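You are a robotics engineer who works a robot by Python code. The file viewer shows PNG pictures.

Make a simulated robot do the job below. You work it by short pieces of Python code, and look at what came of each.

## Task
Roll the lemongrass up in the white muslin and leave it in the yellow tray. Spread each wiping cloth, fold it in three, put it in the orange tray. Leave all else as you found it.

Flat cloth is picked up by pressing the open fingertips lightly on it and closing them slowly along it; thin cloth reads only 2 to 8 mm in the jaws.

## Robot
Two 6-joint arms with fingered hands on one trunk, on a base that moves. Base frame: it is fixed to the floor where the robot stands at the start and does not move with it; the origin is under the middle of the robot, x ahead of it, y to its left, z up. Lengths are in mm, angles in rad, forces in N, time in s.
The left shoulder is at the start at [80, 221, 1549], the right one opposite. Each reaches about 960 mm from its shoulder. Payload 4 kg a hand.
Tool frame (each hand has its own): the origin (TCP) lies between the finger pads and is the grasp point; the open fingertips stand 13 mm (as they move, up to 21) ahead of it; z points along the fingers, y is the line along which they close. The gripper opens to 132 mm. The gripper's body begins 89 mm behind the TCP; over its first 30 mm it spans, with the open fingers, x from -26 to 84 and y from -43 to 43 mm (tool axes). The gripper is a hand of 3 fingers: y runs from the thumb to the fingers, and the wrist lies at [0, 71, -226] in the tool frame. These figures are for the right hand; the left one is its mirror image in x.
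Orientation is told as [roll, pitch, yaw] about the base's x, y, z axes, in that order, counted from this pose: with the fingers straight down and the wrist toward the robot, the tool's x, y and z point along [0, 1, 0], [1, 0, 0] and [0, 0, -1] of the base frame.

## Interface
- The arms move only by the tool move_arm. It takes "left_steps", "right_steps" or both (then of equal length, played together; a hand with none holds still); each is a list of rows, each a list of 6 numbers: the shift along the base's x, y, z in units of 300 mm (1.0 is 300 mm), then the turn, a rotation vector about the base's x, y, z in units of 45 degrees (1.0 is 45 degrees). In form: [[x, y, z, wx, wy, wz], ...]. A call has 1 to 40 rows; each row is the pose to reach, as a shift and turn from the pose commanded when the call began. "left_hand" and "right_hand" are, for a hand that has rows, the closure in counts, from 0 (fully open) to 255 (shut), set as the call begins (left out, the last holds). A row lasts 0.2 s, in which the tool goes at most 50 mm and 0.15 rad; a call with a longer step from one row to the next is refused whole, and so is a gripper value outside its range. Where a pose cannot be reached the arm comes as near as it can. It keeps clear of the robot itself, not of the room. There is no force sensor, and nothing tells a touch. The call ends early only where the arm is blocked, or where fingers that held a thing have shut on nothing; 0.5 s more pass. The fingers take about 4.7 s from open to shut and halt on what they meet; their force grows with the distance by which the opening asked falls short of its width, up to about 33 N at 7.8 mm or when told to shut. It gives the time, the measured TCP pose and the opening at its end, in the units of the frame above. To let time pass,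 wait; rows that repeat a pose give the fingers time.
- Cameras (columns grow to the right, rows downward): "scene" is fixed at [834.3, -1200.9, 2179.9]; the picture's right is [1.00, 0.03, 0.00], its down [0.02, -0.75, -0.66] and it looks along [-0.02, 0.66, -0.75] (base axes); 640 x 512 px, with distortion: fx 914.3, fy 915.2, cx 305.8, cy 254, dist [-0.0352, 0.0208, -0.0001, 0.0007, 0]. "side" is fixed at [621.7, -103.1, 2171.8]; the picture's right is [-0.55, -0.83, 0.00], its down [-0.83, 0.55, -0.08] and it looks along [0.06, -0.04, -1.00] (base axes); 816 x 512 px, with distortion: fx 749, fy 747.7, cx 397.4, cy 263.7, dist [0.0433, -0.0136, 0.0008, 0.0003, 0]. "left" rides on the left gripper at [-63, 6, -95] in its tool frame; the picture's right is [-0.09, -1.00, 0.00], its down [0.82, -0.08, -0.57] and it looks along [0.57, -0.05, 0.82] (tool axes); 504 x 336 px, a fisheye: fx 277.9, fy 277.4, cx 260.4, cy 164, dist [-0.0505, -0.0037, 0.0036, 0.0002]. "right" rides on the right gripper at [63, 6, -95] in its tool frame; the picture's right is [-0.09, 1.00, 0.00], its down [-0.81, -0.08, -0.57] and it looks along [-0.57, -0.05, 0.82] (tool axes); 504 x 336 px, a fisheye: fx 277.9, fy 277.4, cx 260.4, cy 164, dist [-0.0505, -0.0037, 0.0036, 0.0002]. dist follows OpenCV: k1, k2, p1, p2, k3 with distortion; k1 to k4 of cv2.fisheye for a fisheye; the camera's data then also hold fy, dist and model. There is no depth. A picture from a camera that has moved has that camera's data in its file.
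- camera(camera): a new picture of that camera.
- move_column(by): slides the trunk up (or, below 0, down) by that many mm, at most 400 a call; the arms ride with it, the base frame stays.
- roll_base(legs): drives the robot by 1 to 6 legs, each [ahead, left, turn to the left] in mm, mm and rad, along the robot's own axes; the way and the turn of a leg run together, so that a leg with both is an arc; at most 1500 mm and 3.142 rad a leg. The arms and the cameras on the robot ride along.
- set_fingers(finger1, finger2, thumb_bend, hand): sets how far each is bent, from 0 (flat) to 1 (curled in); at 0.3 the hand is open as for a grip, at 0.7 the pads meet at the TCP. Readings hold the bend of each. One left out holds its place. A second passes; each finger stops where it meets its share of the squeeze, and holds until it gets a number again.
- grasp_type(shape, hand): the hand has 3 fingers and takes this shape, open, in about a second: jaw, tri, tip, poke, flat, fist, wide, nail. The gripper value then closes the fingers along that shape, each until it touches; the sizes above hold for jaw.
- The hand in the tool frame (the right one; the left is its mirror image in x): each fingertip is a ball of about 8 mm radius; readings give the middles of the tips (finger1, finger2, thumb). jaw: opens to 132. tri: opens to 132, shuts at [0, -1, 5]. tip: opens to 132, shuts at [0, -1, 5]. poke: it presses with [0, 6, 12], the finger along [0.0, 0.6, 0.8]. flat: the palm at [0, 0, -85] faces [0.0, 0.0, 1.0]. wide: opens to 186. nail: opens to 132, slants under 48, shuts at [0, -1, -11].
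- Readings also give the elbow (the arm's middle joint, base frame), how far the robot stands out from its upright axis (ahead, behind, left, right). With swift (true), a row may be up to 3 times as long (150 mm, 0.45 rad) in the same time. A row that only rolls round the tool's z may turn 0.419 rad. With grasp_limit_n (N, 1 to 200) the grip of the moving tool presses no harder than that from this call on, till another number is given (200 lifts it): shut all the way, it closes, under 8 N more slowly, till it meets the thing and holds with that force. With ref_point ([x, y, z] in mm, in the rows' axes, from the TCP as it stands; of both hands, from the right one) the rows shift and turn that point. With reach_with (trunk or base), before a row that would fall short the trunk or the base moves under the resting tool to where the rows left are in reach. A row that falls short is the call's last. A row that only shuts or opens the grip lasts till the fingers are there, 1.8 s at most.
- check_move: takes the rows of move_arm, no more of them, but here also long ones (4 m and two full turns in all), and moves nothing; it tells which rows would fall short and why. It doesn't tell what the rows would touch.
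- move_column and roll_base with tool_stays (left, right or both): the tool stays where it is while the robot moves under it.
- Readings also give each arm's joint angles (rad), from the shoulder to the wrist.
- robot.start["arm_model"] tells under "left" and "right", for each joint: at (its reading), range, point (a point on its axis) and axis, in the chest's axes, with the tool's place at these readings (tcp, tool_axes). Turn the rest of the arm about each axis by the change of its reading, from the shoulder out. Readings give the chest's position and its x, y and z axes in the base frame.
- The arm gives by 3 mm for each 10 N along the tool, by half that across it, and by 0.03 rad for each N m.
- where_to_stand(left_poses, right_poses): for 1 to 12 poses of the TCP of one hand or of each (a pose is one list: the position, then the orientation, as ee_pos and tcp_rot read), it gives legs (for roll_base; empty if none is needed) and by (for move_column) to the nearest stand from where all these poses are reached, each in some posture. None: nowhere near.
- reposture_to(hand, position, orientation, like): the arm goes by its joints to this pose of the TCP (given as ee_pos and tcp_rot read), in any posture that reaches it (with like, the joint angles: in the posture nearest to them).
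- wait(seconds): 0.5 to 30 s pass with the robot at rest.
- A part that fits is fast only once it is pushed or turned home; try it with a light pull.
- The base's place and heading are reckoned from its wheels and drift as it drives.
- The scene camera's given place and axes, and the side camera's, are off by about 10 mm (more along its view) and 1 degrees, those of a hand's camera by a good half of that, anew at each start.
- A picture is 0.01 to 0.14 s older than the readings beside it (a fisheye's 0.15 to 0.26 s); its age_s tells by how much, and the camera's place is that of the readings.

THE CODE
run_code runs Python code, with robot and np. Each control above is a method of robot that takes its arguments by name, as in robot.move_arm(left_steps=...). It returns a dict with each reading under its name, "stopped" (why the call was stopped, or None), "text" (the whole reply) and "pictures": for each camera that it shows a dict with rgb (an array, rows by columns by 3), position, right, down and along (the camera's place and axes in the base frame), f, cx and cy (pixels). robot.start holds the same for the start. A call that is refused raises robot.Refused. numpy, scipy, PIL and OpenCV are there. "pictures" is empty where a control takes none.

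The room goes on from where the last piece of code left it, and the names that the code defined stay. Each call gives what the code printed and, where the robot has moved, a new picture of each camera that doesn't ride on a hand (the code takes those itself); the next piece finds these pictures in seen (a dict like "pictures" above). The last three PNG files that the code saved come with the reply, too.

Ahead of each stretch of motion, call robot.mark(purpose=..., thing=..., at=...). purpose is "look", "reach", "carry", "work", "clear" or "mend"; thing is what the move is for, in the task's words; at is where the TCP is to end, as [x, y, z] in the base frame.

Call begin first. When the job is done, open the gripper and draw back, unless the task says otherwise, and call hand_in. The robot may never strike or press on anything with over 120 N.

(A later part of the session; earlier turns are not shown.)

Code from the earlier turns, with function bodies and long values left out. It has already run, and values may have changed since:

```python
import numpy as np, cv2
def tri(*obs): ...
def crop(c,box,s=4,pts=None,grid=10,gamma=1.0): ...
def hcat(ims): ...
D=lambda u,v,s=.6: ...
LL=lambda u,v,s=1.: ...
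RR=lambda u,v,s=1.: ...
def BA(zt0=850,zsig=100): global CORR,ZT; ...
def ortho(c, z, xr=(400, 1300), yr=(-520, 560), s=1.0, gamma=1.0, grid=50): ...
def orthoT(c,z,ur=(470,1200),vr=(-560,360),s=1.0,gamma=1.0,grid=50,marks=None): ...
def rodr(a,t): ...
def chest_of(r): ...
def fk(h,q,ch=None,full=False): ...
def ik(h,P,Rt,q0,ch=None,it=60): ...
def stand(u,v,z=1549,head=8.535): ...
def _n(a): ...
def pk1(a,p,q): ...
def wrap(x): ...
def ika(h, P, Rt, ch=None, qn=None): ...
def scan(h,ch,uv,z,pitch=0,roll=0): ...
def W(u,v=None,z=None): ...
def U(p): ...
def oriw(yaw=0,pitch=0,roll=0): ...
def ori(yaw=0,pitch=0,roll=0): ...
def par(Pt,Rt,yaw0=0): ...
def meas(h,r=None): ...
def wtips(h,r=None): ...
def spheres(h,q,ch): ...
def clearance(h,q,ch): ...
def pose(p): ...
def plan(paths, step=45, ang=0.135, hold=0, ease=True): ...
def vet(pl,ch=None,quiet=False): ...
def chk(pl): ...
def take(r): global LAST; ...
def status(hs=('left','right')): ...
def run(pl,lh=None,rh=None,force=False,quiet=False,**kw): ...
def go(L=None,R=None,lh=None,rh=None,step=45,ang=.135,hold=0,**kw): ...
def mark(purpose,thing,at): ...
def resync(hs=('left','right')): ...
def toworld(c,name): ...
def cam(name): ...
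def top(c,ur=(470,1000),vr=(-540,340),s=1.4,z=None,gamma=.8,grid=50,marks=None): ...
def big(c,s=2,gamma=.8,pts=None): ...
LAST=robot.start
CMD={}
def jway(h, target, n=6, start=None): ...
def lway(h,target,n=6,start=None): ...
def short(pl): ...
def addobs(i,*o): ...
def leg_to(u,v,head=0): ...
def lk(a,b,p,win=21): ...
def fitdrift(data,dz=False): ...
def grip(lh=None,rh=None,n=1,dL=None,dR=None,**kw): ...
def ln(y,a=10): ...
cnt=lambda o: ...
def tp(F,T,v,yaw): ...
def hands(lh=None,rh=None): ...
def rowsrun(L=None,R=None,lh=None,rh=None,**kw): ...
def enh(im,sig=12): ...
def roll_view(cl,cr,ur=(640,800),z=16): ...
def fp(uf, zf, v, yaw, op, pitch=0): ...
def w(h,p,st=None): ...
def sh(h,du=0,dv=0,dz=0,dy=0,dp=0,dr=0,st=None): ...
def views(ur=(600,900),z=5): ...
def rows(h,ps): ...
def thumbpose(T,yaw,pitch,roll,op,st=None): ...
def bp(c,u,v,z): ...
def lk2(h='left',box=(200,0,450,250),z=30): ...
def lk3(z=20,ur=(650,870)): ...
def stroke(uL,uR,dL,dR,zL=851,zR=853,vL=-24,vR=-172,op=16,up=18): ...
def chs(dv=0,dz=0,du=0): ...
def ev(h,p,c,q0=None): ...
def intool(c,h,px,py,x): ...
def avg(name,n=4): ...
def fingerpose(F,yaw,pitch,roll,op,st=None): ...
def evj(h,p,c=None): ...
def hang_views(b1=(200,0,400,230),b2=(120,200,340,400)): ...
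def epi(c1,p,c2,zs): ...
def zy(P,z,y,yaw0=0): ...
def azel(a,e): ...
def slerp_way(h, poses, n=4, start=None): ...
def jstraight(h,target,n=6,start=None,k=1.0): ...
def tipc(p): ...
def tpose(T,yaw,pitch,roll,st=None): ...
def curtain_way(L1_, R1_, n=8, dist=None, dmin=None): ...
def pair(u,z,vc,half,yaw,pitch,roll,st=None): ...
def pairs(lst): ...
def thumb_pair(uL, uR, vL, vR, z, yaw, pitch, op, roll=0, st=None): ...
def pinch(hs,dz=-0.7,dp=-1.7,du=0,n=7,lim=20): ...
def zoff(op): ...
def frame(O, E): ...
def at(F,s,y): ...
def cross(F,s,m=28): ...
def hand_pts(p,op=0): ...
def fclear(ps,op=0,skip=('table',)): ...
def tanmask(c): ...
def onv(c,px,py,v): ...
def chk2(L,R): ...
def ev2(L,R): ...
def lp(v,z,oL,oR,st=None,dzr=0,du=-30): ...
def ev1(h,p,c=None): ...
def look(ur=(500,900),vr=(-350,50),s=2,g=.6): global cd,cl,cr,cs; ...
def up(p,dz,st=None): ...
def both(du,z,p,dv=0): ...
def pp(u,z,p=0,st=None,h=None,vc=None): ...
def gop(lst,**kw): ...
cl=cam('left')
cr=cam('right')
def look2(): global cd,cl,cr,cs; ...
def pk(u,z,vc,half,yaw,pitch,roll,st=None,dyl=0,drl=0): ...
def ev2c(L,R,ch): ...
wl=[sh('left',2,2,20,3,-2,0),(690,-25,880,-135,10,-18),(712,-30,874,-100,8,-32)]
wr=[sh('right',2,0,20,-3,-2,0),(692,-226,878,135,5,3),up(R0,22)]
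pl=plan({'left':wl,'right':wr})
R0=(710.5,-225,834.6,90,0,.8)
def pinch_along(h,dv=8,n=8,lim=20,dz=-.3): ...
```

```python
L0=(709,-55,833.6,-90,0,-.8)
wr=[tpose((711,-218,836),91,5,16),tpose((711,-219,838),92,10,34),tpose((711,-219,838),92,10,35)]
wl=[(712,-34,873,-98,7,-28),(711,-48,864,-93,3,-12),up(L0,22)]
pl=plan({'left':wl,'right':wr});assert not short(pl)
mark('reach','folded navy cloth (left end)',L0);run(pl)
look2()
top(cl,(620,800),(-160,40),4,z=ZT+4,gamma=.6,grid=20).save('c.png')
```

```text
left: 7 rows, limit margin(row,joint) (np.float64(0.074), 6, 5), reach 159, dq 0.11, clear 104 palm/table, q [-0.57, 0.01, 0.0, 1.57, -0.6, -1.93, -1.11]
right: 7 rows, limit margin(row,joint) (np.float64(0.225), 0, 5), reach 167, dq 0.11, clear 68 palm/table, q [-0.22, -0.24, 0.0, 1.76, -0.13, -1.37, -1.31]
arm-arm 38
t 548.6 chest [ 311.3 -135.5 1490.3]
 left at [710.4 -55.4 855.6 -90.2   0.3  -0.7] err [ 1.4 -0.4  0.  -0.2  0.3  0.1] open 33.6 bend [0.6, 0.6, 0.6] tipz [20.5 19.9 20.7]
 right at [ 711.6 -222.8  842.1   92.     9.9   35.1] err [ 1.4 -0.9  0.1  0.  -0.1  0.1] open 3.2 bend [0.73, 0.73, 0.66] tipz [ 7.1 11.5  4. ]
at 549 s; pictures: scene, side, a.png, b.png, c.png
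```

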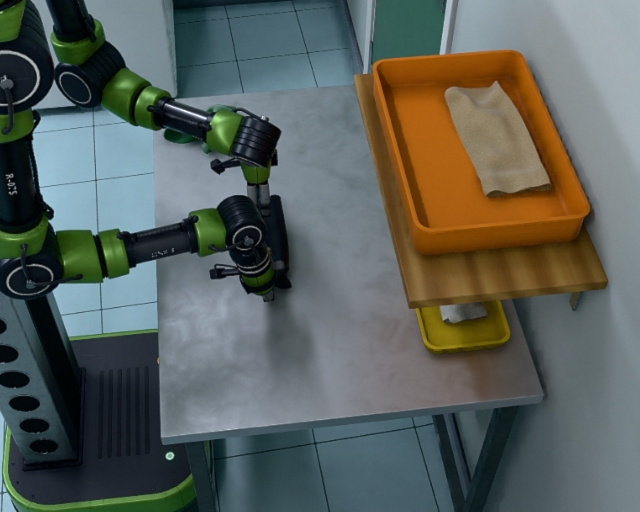

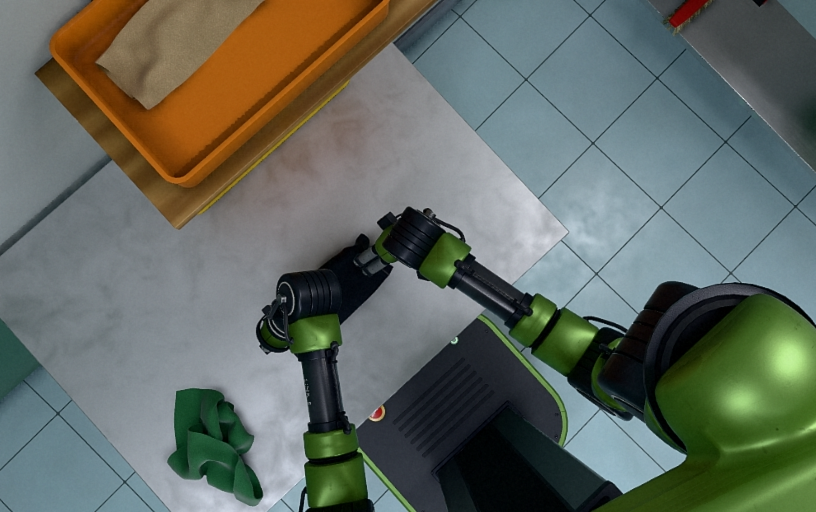

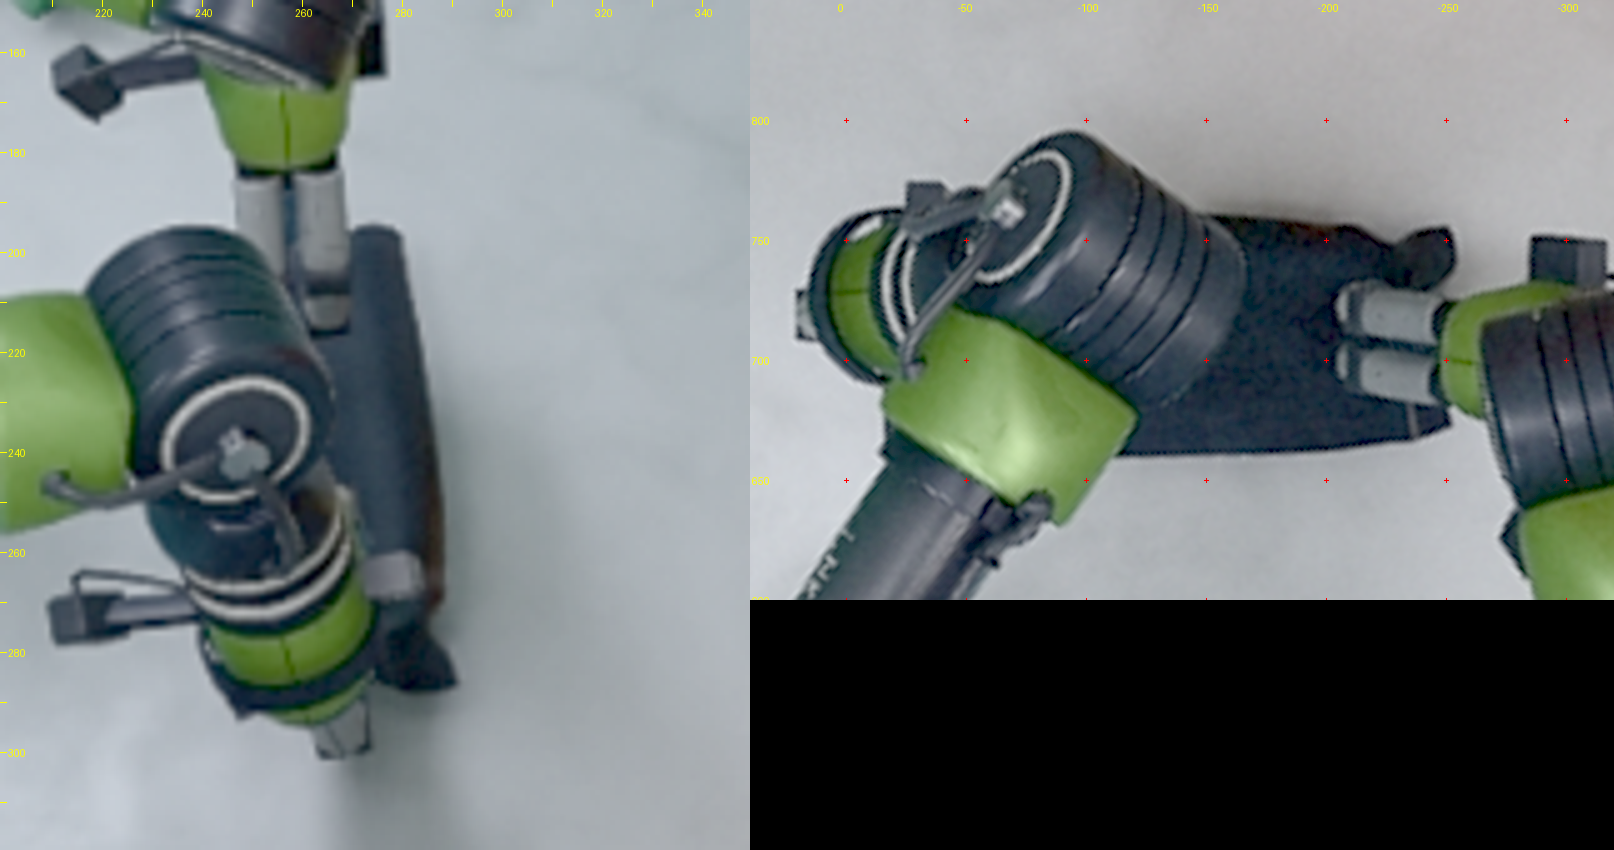

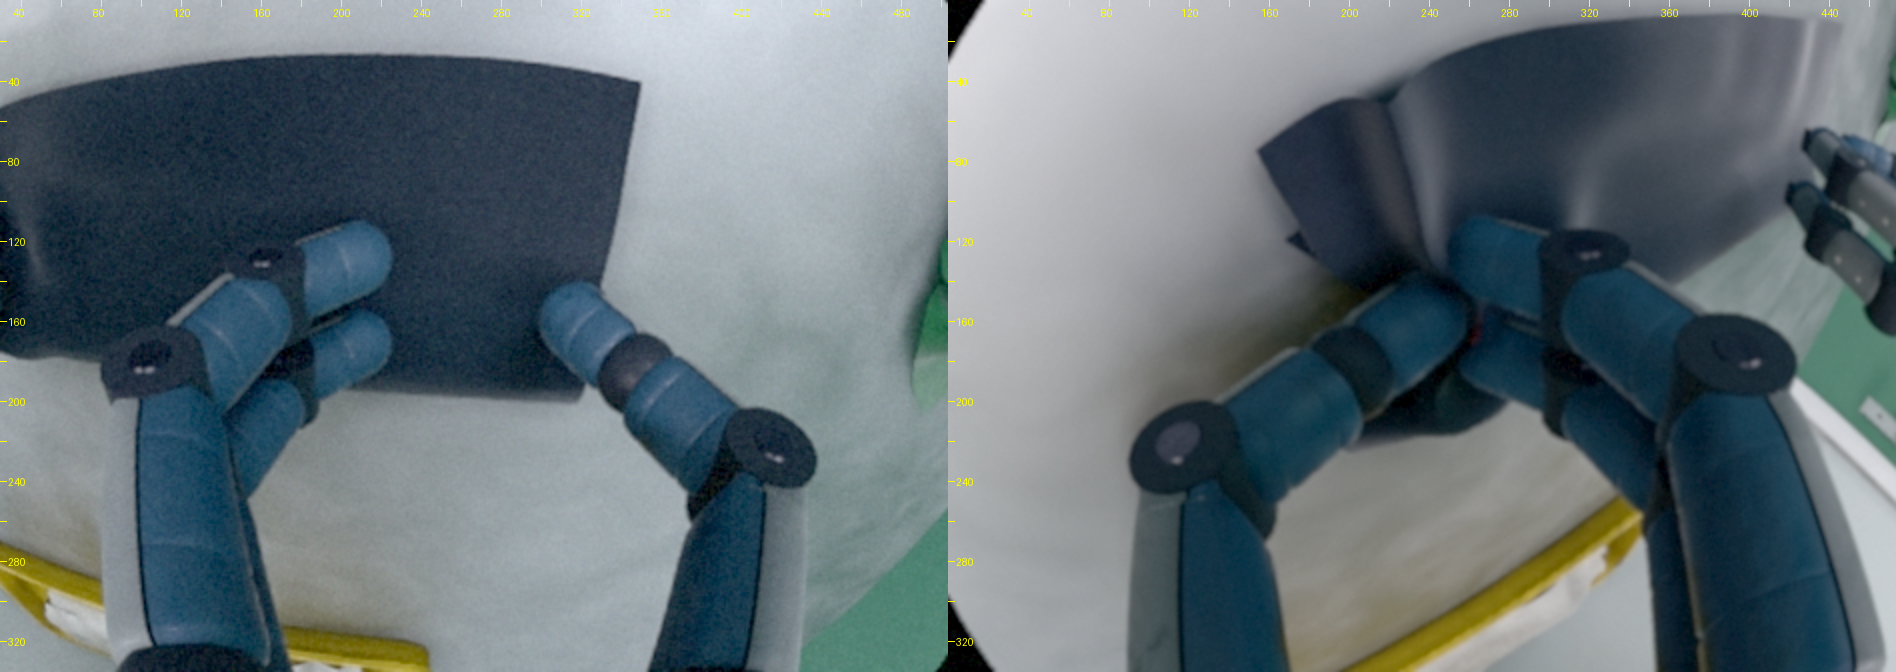

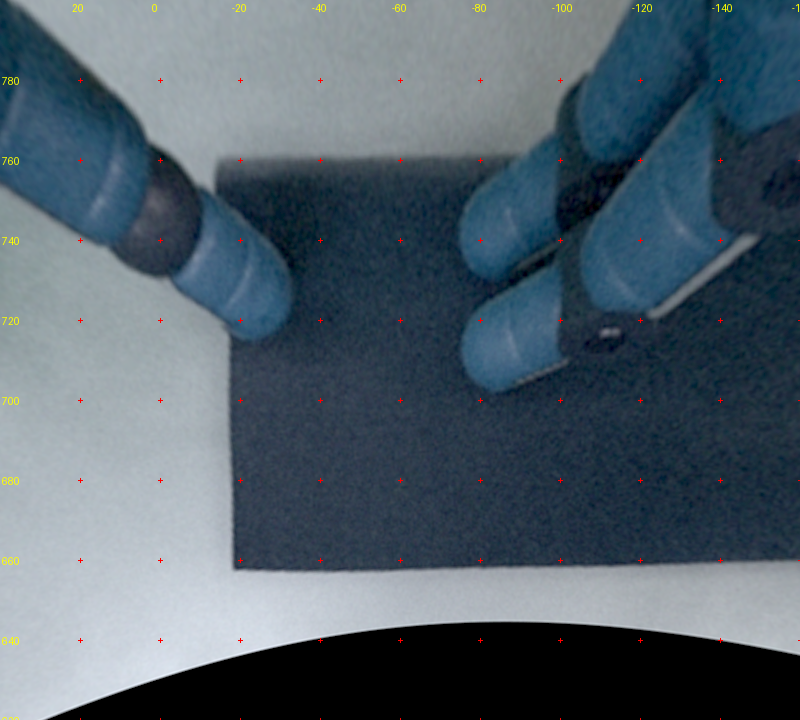

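```python
L0=(708.5,-54,833.5,-90,0,-.8)
go(L=[up(L0,8,14),up(L0,0,5)])
d=meas('left')[2]-CMD['left'][2];print(d)
if 2.2<d<4.5:
    pinch_along('left',dv=12,lim=22);look2()
```

```text
left: 3 rows, limit margin(row,joint) (np.float64(0.106), 0, 5), reach 144, dq 0.02, clear 81 palm/table, q [-0.57, 0.01, 0.0, 1.5, -0.59, -1.88, -1.07]
t 552.3 chest [ 310.1 -135.2 1490.5]
 left at [709.9 -54.4 836.9 -90.2   0.4  -0.6] err [ 1.4 -0.4  3.4 -0.2  0.4  0.2] open 33.8 bend [0.6, 0.6, 0.59] tipz [1.7 1.2 2. ]
3.3999999999999773
left: 8 rows, limit margin(row,joint) (np.float64(0.126), 5, 5), reach 140, dq 0.00, clear 81 palm/table, q [-0.59, 0.03, 0.0, 1.48, -0.57, -1.88, -1.05]
t 554.5 chest [ 310.2 -135.2 1490.3]
 left at [710.4 -67.2 836.8 -90.1   0.1  -1.1] err [ 1.9 -1.2  3.6 -0.1  0.1  0.3] open 2.5 bend [0.72, 0.71, 0.66] tipz [1.7 1.2 3.5]
at 555 s; pictures: scene, side, a.png, b.png
```

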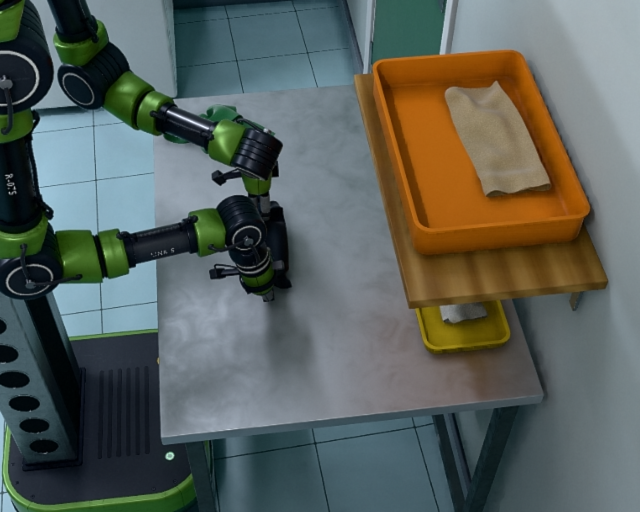

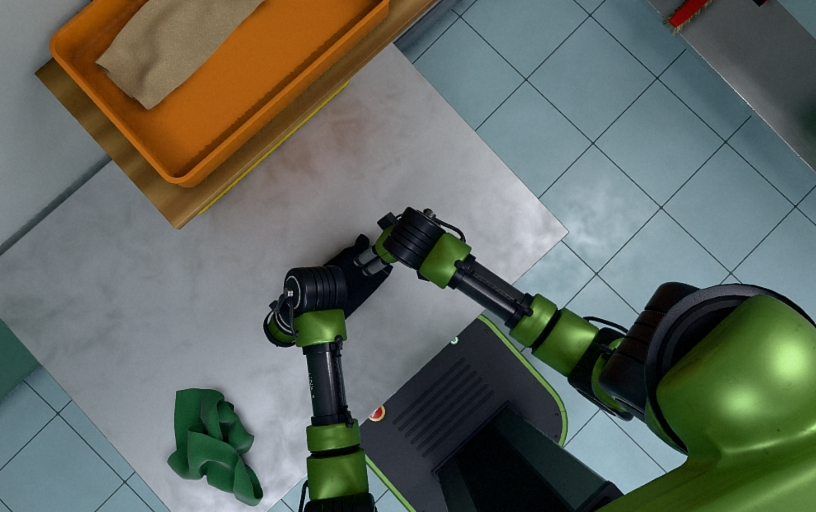

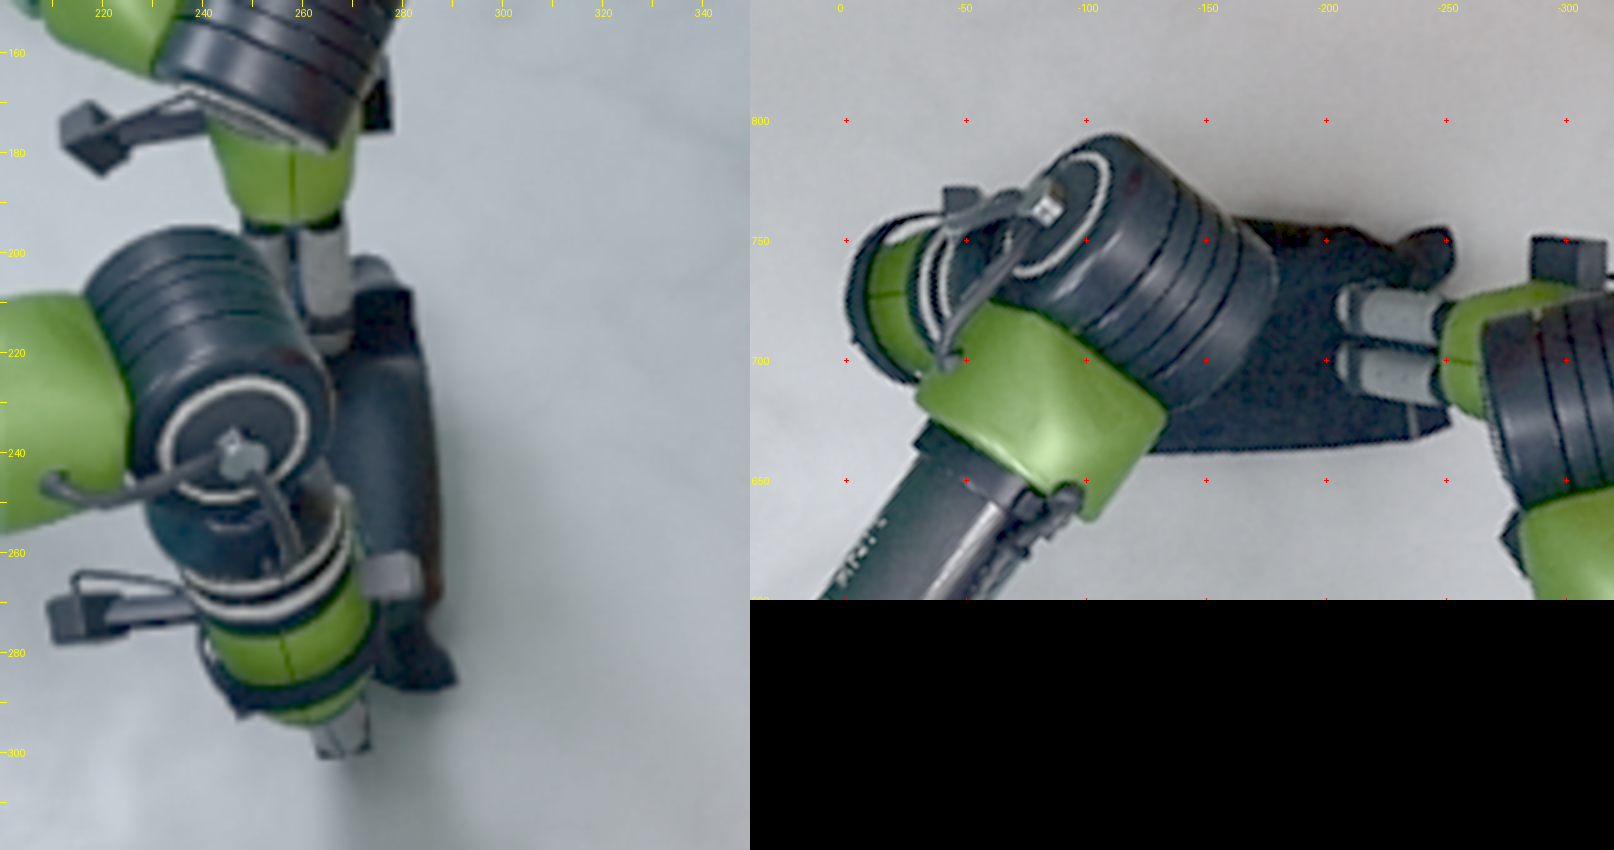

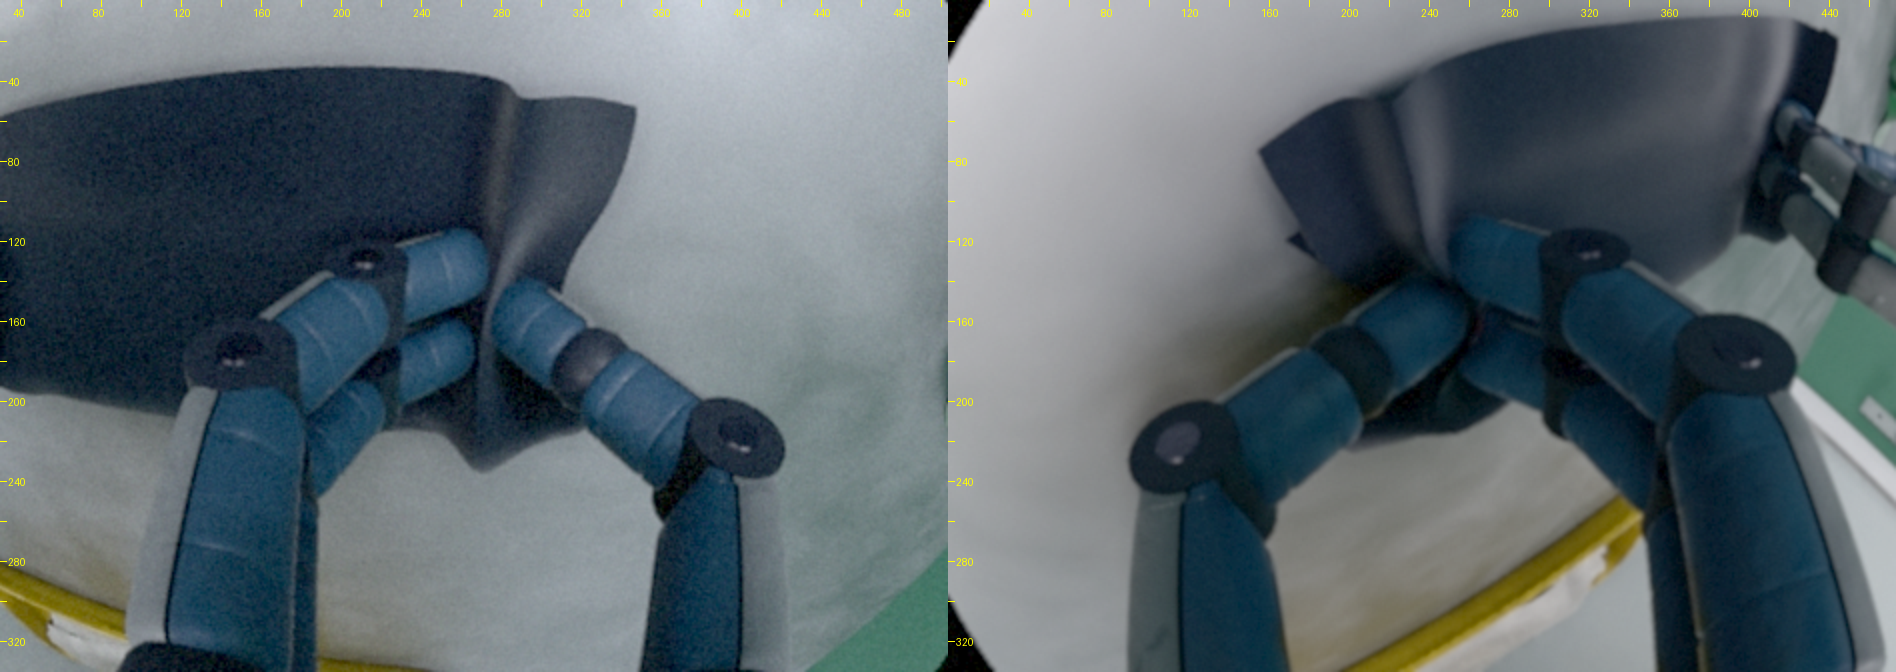

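```python
H=78
lst=[pk(711,850,-143,76.5,91,7,30,14,drl=-18),pk(716,905,-148,H,94,12,23,25)]
mark('carry','folded navy cloth to the orange tray',(975,-368,1182))
gop(lst)
cs=cam('scene');cl=cam('left');cr=cam('right')
crop(cs,(190,140,350,320),5,gamma=.5).save('a.png')
hcat([crop(cl,(30,0,504,336),2,grid=20,gamma=.6),crop(cr,(0,0,474,336),2,grid=20,gamma=.6)]).save('b.png')
```

```text
left: 5 rows, limit margin(row,joint) (np.float64(0.196), 0, 5), reach 165, dq 0.10, clear 88 palm/table, q [-0.44, -0.2, 0.0, 1.95, -0.37, -1.66, -1.16]
right: 5 rows, limit margin(row,joint) (np.float64(0.38), 4, 5), reach 204, dq 0.07, clear 74 palm/table, q [-0.37, -0.23, 0.0, 1.97, -0.36, -1.63, -1.24]
arm-arm 37
t 556.4 chest [ 311.1 -134.8 1490.3]
 left at [715.8 -68.1 909.8 -93.9  12.1 -22.9] err [ 0.8 -0.1  0.3  0.1  0.1  0.1] open 3.0 bend [0.71, 0.71, 0.66] tipz [73.9 79.6 72.7]
 right at [ 715.9 -228.3  908.6   93.9   12.    23. ] err [ 0.9 -0.4 -0.9 -0.1 -0.  -0. ] open 3.2 bend [0.73, 0.73, 0.66] tipz [72.5 78.1 72.6]
at 556 s; pictures: scene, side, a.png, b.png
```

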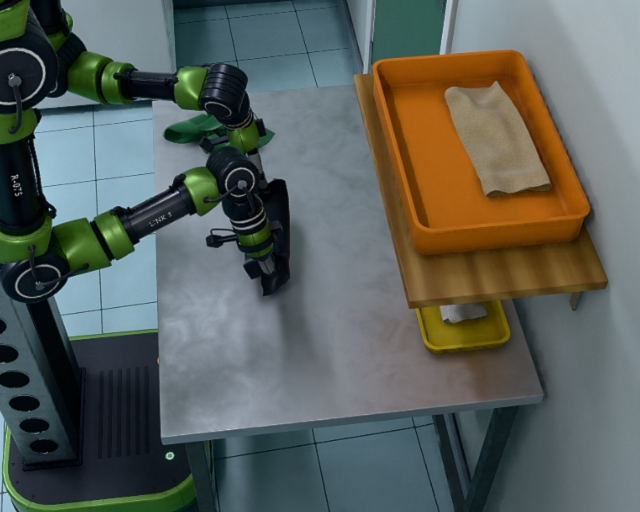

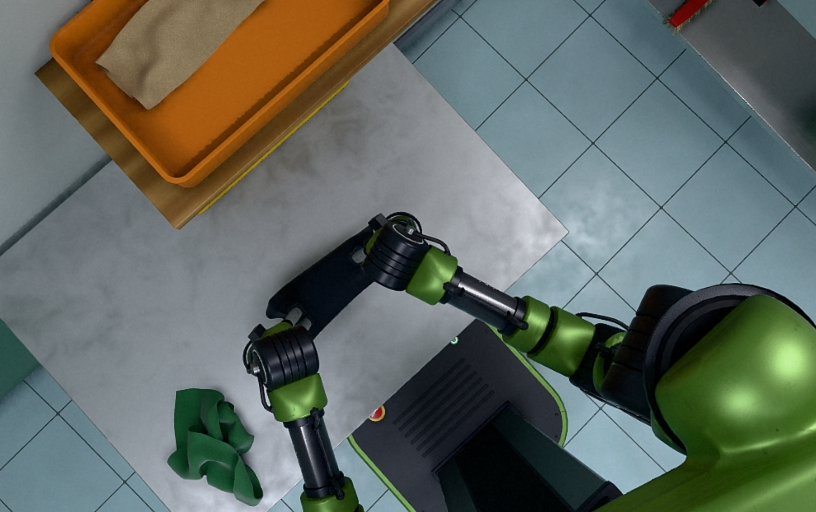

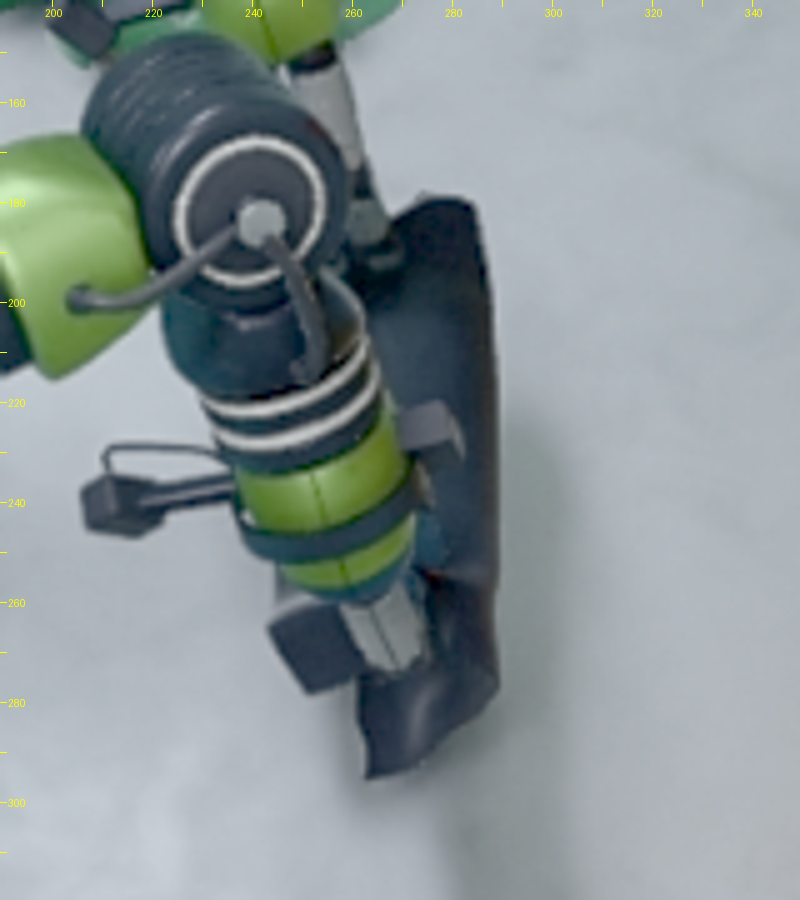

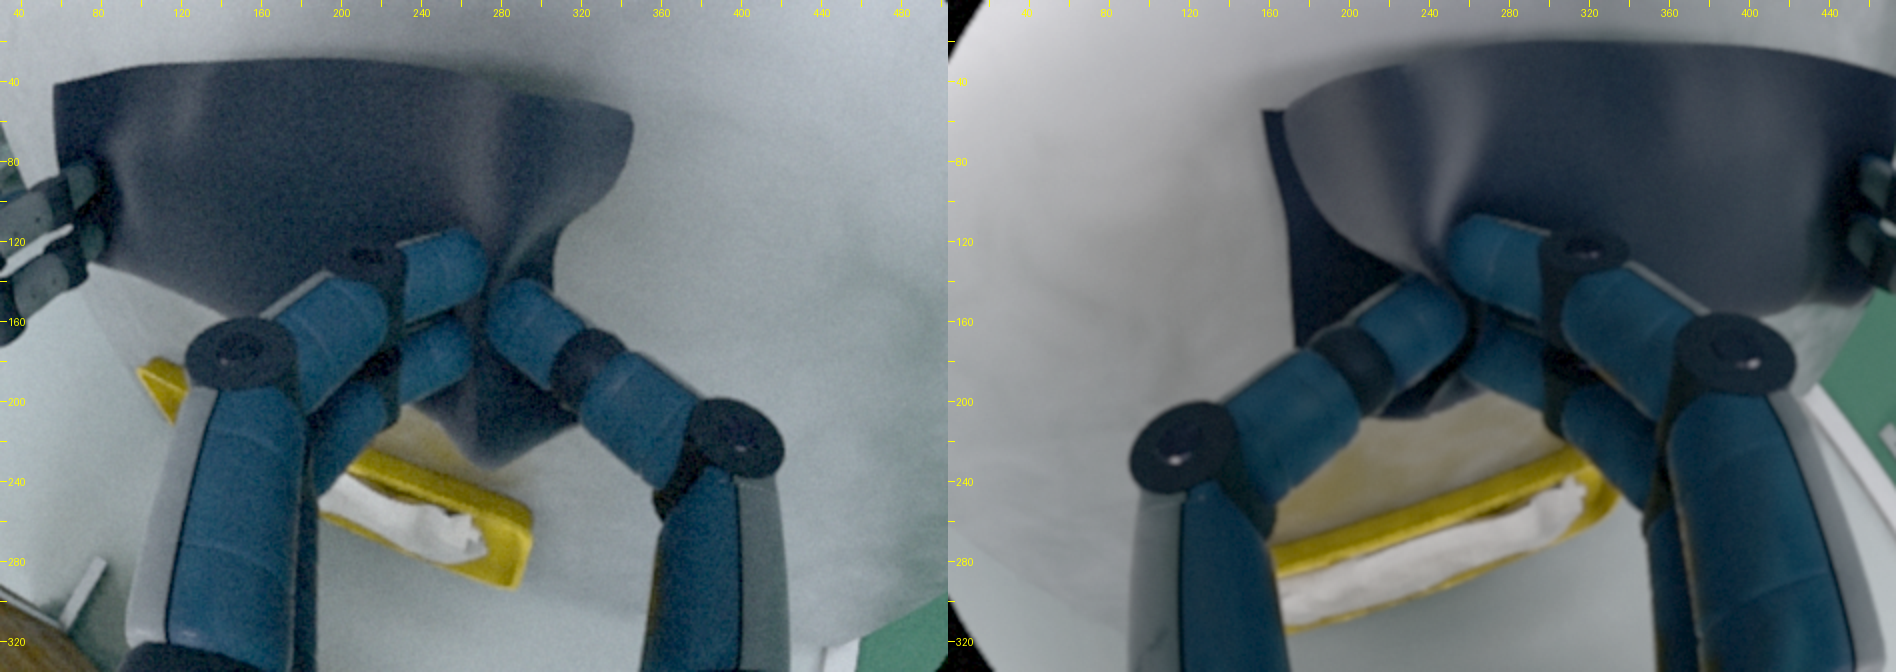

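```python
cd=cam('side');cs=cam('scene')
hcat([top(cs,(880,1190),(-500,-70),2,z=1170,gamma=.7),top(cd,(880,1190),(-500,-70),2,z=1170,gamma=.7)]).save('a.png')
ch=chs(dz=95)
way=[(745,1090,-190,H,104,22,24),(795,1200,-230,H,112,30,25),(830,1290,-250,H,114,33,26),(915,1312,-260,H,110,30,26),(990,1296,-260,H,102,22,25),(1030,1256,-260,H,97,15,24),(1065,1218,-260,H,94,10,23),(1090,1192,-260,H-2,92,7,22)]
for a in way: print(a,ev2c(*pk(*a),ch),fclear([pk(*a)[0],pk(*a)[1]]))
```

```text
(745, 1090, -190, 78, 104, 22, 24) L 0.33/5 r306  R 0.33/3 r337 gap 71 clr 143 palm/shelf (np.float64(131.86276835232707), 'shelf')
(795, 1200, -230, 78, 112, 30, 25) L 0.27/5 r331  R 0.16/3 r390 gap 76 clr 136 palm/o_front (np.float64(87.9409815562633), 'shelf')
(830, 1290, -250, 78, 114, 33, 26) L 0.16/5 r336  R 0.11/3 r408 gap 81 clr 163 palm/o_front (np.float64(87.94550381154012), 'o_front')
(915, 1312, -260, 78, 110, 30, 26) L 0.14/5 r259  R 0.20/5 r322 gap 81 clr 142 palm/o_front (np.float64(74.98449537427179), 'o_front')
(990, 1296, -260, 78, 102, 22, 25) L 0.11/5 r161  R 0.14/5 r213 gap 75 clr 115 cam/o_front (np.float64(81.47645360504829), 'o_front')
(1030, 1256, -260, 78, 97, 15, 24) L 0.16/5 r90  R 0.18/5 r137 gap 70 clr 91 cam/o_front (np.float64(50.83381021017131), 'o_left')
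(1065, 1218, -260, 78, 94, 10, 23) L 0.31/5 r30  R 0.27/5 r73 gap 63 clr 61 palm/o_left (np.float64(20.89396114178843), 'o_left')
(1090, 1192, -260, 76, 92, 7, 22) L 0.18/3 FAR r-13  R 0.39/5 r29 gap 58 clr 40 palm/o_left (np.float64(1.311764953411581), 'o_left')
at 556 s; pictures: a.png
```

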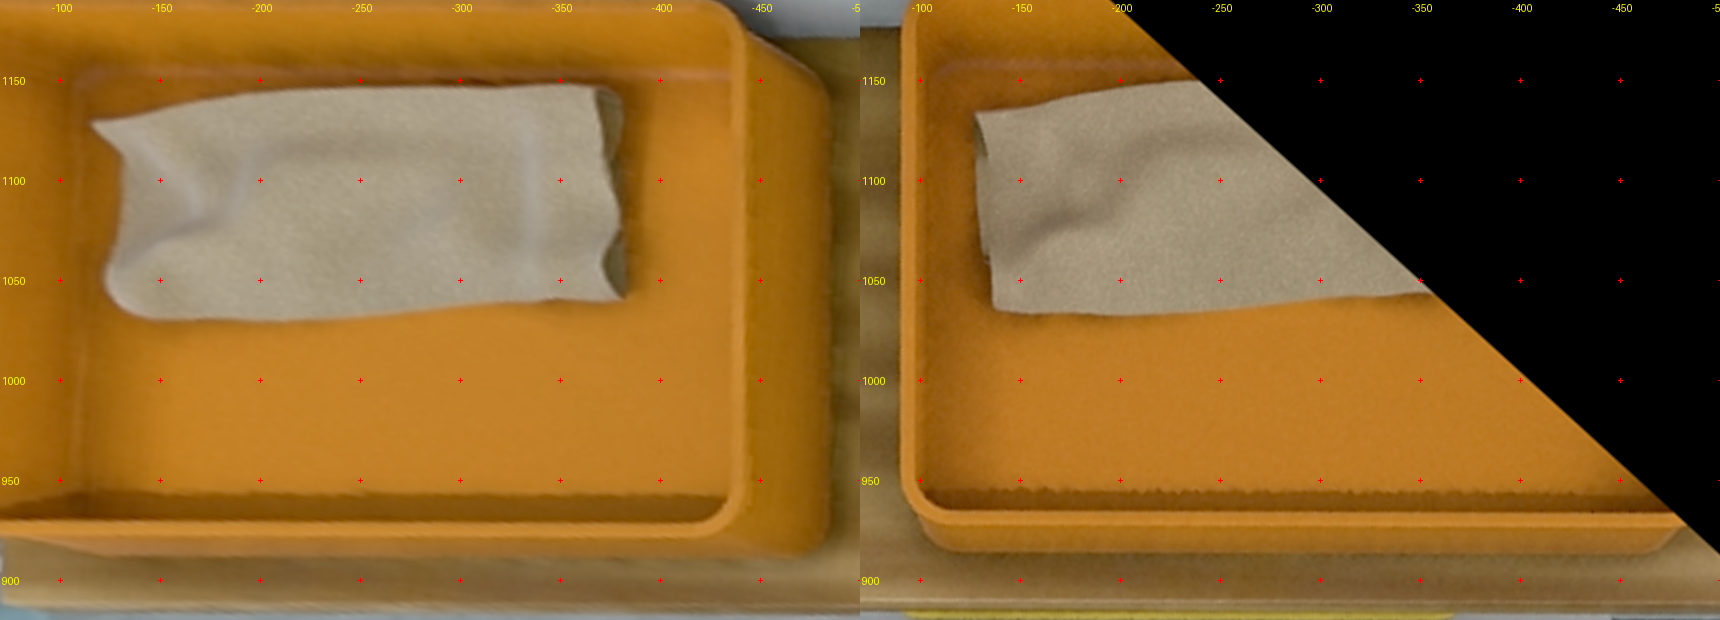

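```python
for dz in (40,70):
    ch=chs(dz=dz);print('dz',dz)
    for vc,p,rl,rr,yl in [(-275,14,16,28,92),(-285,16,16,28,92),(-285,16,20,24,92),(-295,18,22,22,92),(-285,14,16,28,100)]:
        L=tpose((1085,vc+77,1188),-yl,p,-rl);R=tpose((1085,vc-77,1188),92,p,rr)
        L2=thumbpose((1085,vc+77+9+28,1184),-yl,p,-rl+6,40)
        print((vc,p,rl,rr,yl),ev2c(L,R,ch),'f',round(fclear([L])[0]),round(fclear([L2],40)[0]))
ch=chs(dz=70)
for a in way[:6]: print(a,ev2c(*pk(*a),ch))
```

```text
dz 40
(-275, 14, 16, 28, 92) L 0.35/5 r11  R 0.30/5 r69 gap 53 clr 47 palm/o_right f 16 5
(-285, 16, 16, 28, 92) L 0.36/5 r13  R 0.31/5 r76 gap 52 clr 40 palm/o_right f 16 13
(-285, 16, 20, 24, 92) L 0.35/5 r20  R 0.31/5 r78 gap 52 clr 47 palm/o_right f 15 9
(-295, 18, 22, 22, 92) L 0.36/5 r26  R 0.32/5 r85 gap 52 clr 44 palm/o_right f 15 13
(-285, 14, 16, 28, 100) L 0.40/5 r15  R 0.30/5 r69 gap 55 clr 40 palm/o_right f 16 13
dz 70
(-275, 14, 16, 28, 92) L 0.42/3 r5  R 0.36/5 r64 gap 53 clr 47 palm/o_right f 16 5
(-285, 16, 16, 28, 92) L 0.43/5 r8  R 0.38/5 r70 gap 53 clr 40 palm/o_right f 16 13
(-285, 16, 20, 24, 92) L 0.42/5 r15  R 0.37/5 r72 gap 52 clr 47 palm/o_right f 15 9
(-295, 18, 22, 22, 92) L 0.43/5 r20  R 0.39/5 r79 gap 52 clr 44 palm/o_right f 15 13
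(-285, 14, 16, 28, 100) L 0.48/5 r9  R 0.37/5 r63 gap 55 clr 40 palm/o_right f 16 13
(745, 1090, -190, 78, 104, 22, 24) L 0.26/5 r322  R 0.27/3 r355 gap 70 clr 143 palm/shelf
(795, 1200, -230, 78, 112, 30, 25) L 0.20/5 r343  R 0.12/3 r404 gap 75 clr 136 palm/o_front
(830, 1290, -250, 78, 114, 33, 26) L 0.10/5 r343  R 0.08/3 r416 gap 80 clr 163 palm/o_front
(915, 1312, -260, 78, 110, 30, 26) L 0.08/5 r263  R 0.13/5 r326 gap 80 clr 142 palm/o_front
(990, 1296, -260, 78, 102, 22, 25) L 0.06/5 r164  R 0.09/5 r216 gap 75 clr 115 cam/o_front
(1030, 1256, -260, 78, 97, 15, 24) L 0.12/5 r94  R 0.13/5 r141 gap 69 clr 91 cam/o_front
at 556 s; pictures: none, as the robot has not moved
```

```python
mark('carry','folded navy cloth to the orange tray',(1085,-362,1190))
z0=U(LAST['chest position'])[2]
r=take(robot.move_column(by=72));print(r['stopped'],U(r['chest position']))
dz=U(r['chest position'])[2]-z0
for h in CMD: CMD[h][2]+=dz
status()
way=[(745,1090,-190,H,104,22,24),(795,1200,-232,H,112,30,25),(832,1290,-258,H,114,34,27),(915,1312,-275,H,111,31,27),(985,1298,-283,H,104,26,26),(1020,1268,-285,H,99,21,25)]
lst=[pk(*a) for a in way]
pl=plan({'left':[a for a,b in lst],'right':[b for a,b in lst]},step=38);print(vet(pl),short(pl),fclear(list(pl['left'])+list(pl['right'])))
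```

```text
None [ 311.3 -134.8 1561.4]
 left at [716.3 -68.2 980.6 -93.9  12.  -22.9] err [ 1.3 -0.1  0.   0.1 -0.   0.1] open 3.0 bend [0.71, 0.71, 0.66] tipz [144.7 150.4 143.5]
 right at [ 716.2 -227.8  979.7   93.9   12.    23. ] err [ 1.2  0.1 -0.9 -0.1 -0.  -0. ] open 3.2 bend [0.73, 0.73, 0.66] tipz [143.6 149.2 143.7]
left: 15 rows, limit margin(row,joint) (np.float64(0.112), 10, 5), reach 117, dq 0.21, clear 90 cam/o_front, q [-0.45, 0.79, 0.0, 1.37, -0.45, -1.86, -1.32]
right: 15 rows, limit margin(row,joint) (np.float64(0.067), 8, 3), reach 175, dq 0.19, clear 90 cam/o_front, q [0.07, 0.66, 0.0, 1.64, -0.25, -1.83, -1.77]
arm-arm 66
True False (np.float64(73.63326003492905), 'o_left')
at 558 s; pictures: scene, side
```

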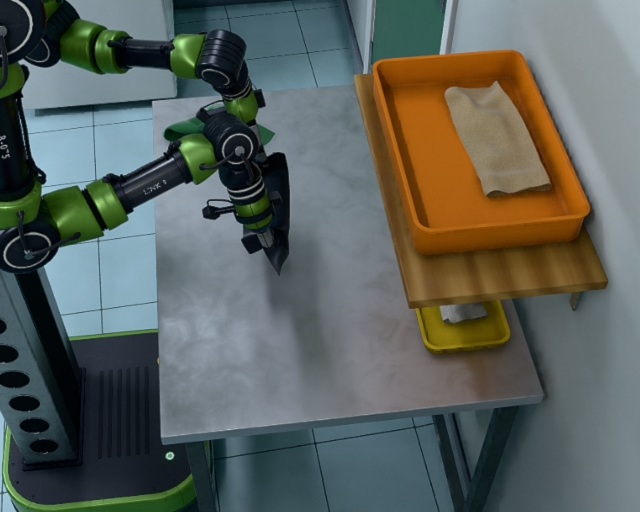

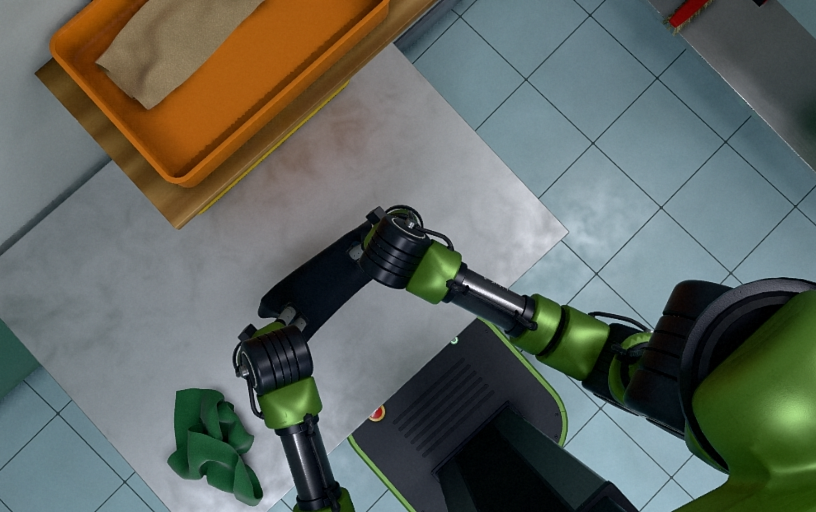

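```python
cs=avg('scene',2);cl=cam('left');cr=cam('right')
crop(cs,(190,120,350,300),5,gamma=.5).save('a.png')
hcat([crop(cl,(30,0,504,336),2,grid=20,gamma=.6),crop(cr,(0,0,474,336),2,grid=20,gamma=.6)]).save('b.png')
print(np.round(onv(cs,280,275,-262)),np.round(onv(cs,280,275,-245)))
```

```text
[ 734. -262.  880.] [ 735. -245.  859.]
at 558 s; pictures: a.png, b.png
```

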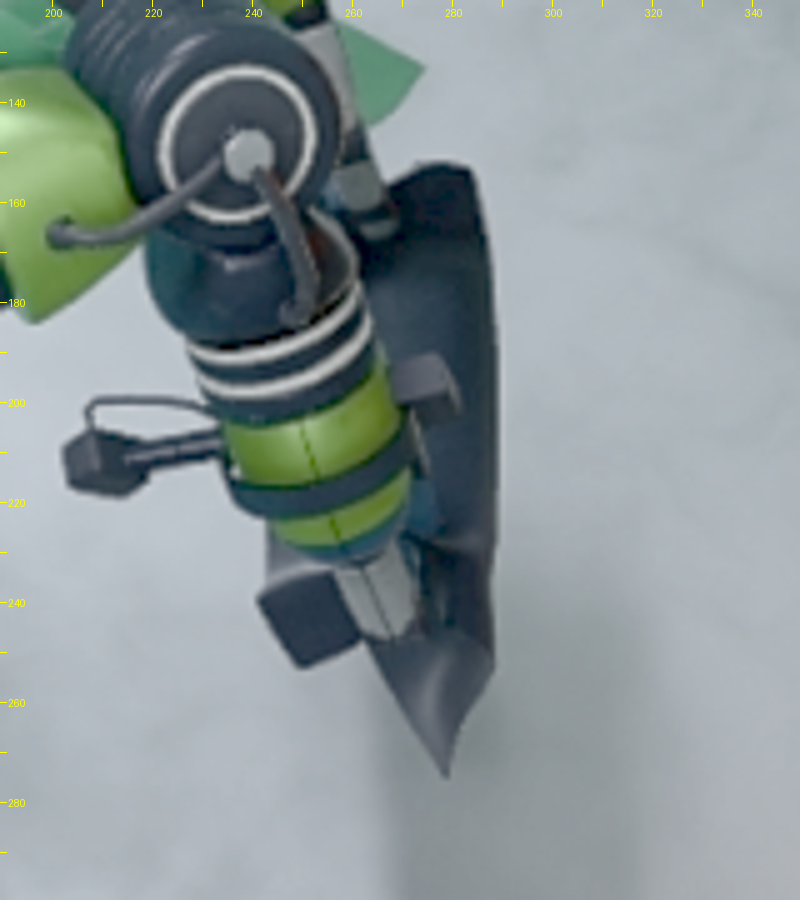

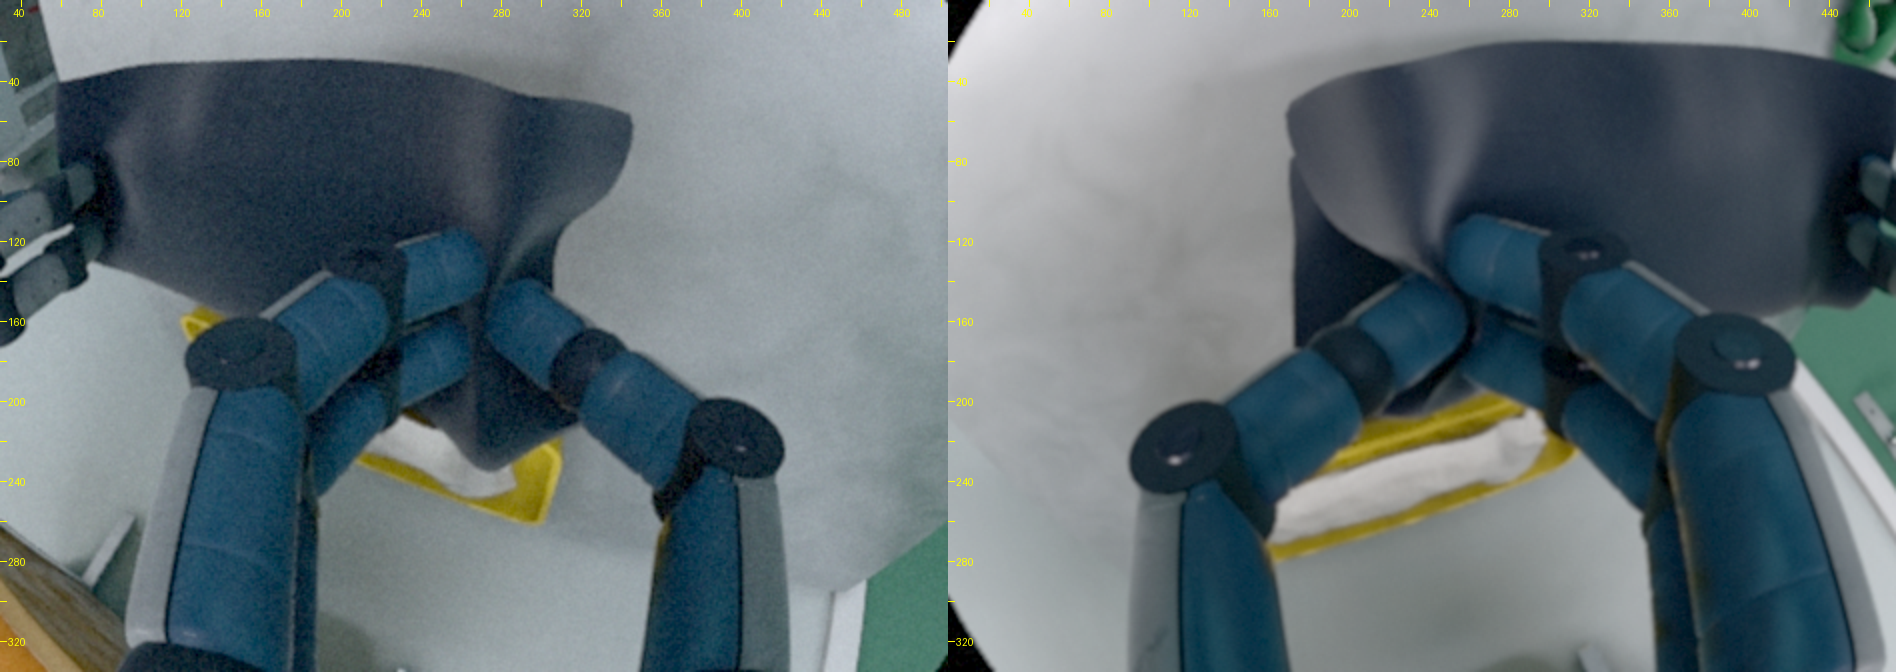

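```python
print(tri((cs,278.7,275),(cr,171,78)), tipc(meas('right')))
```

```text
(array([ 730.8, -254.3,  869.1]), [1.4, 1.4]) [ 717.2 -225.9  975.2]
at 558 s; pictures: none, as the robot has not moved
```

```python
way=[(745,1090,-190,H,104,22,24),(795,1200,-232,H,112,30,25),(828,1294,-258,H,114,35,28),(905,1320,-272,H,112,33,28),(975,1305,-280,H,105,27,26),(1016,1274,-282,H,100,22,25,24),(1050,1238,-282,H,96,19,24,18),(1074,1210,-282,H,93,17,23,14)]
lst=[pk(*a) for a in way]
pl=plan({'left':[a for a,b in lst],'right':[b for a,b in lst]},step=38);ok=vet(pl);s=short(pl);print(ok,s,fclear(list(pl['left'])+list(pl['right'])))
def look3():
    global cs,cd,cl,cr
    cs=avg('scene',2);cd=cam('side');cl=cam('left');cr=cam('right')
    crop(cs,(400,30,610,250),5,gamma=.55).save('a.png')
    hcat([crop(cl,(30,0,504,336),2,grid=20,gamma=.6),crop(cr,(0,0,474,336),2,grid=20,gamma=.6)]).save('b.png')
if ok and not s:
    run(pl);look3()
```

```text
left: 22 rows, limit margin(row,joint) (np.float64(0.114), 13, 5), reach 39, dq 0.18, clear 58 palm/o_left, q [-0.41, 0.97, 0.0, 0.88, -0.4, -1.68, -1.18]
right: 22 rows, limit margin(row,joint) (np.float64(0.053), 8, 3), reach 92, dq 0.17, clear 67 cam/o_front, q [0.04, 0.78, 0.0, 1.24, -0.29, -1.7, -1.64]
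arm-arm 61
True False (np.float64(26.173518876535177), 'o_left')
left: 22 rows, limit margin(row,joint) (np.float64(0.114), 13, 5), reach 39, dq 0.18, clear 58 palm/o_left, q [-0.41, 0.97, 0.0, 0.88, -0.4, -1.68, -1.18]
right: 22 rows, limit margin(row,joint) (np.float64(0.053), 8, 3), reach 92, dq 0.17, clear 67 cam/o_front, q [0.04, 0.78, 0.0, 1.24, -0.29, -1.7, -1.64]
arm-arm 61
t 563.7 chest [ 315.6 -136.  1561.4]
 left at [1073.2 -202.4 1215.3  -93.    17.   -22.8] err [ 0.6 -0.3  0.9 -0.  -0.   0.2] open 3.0 bend [0.71, 0.71, 0.66] tipz [378.6 386.  378.4]
 right at [1074.1 -362.1 1214.6   92.9   17.    23. ] err [ 1.5 -0.2  0.2 -0.1  0.  -0. ] open 3.0 bend [0.73, 0.73, 0.66] tipz [377.7 385.  378.7]
at 564 s; pictures: scene, side, a.png, b.png
```

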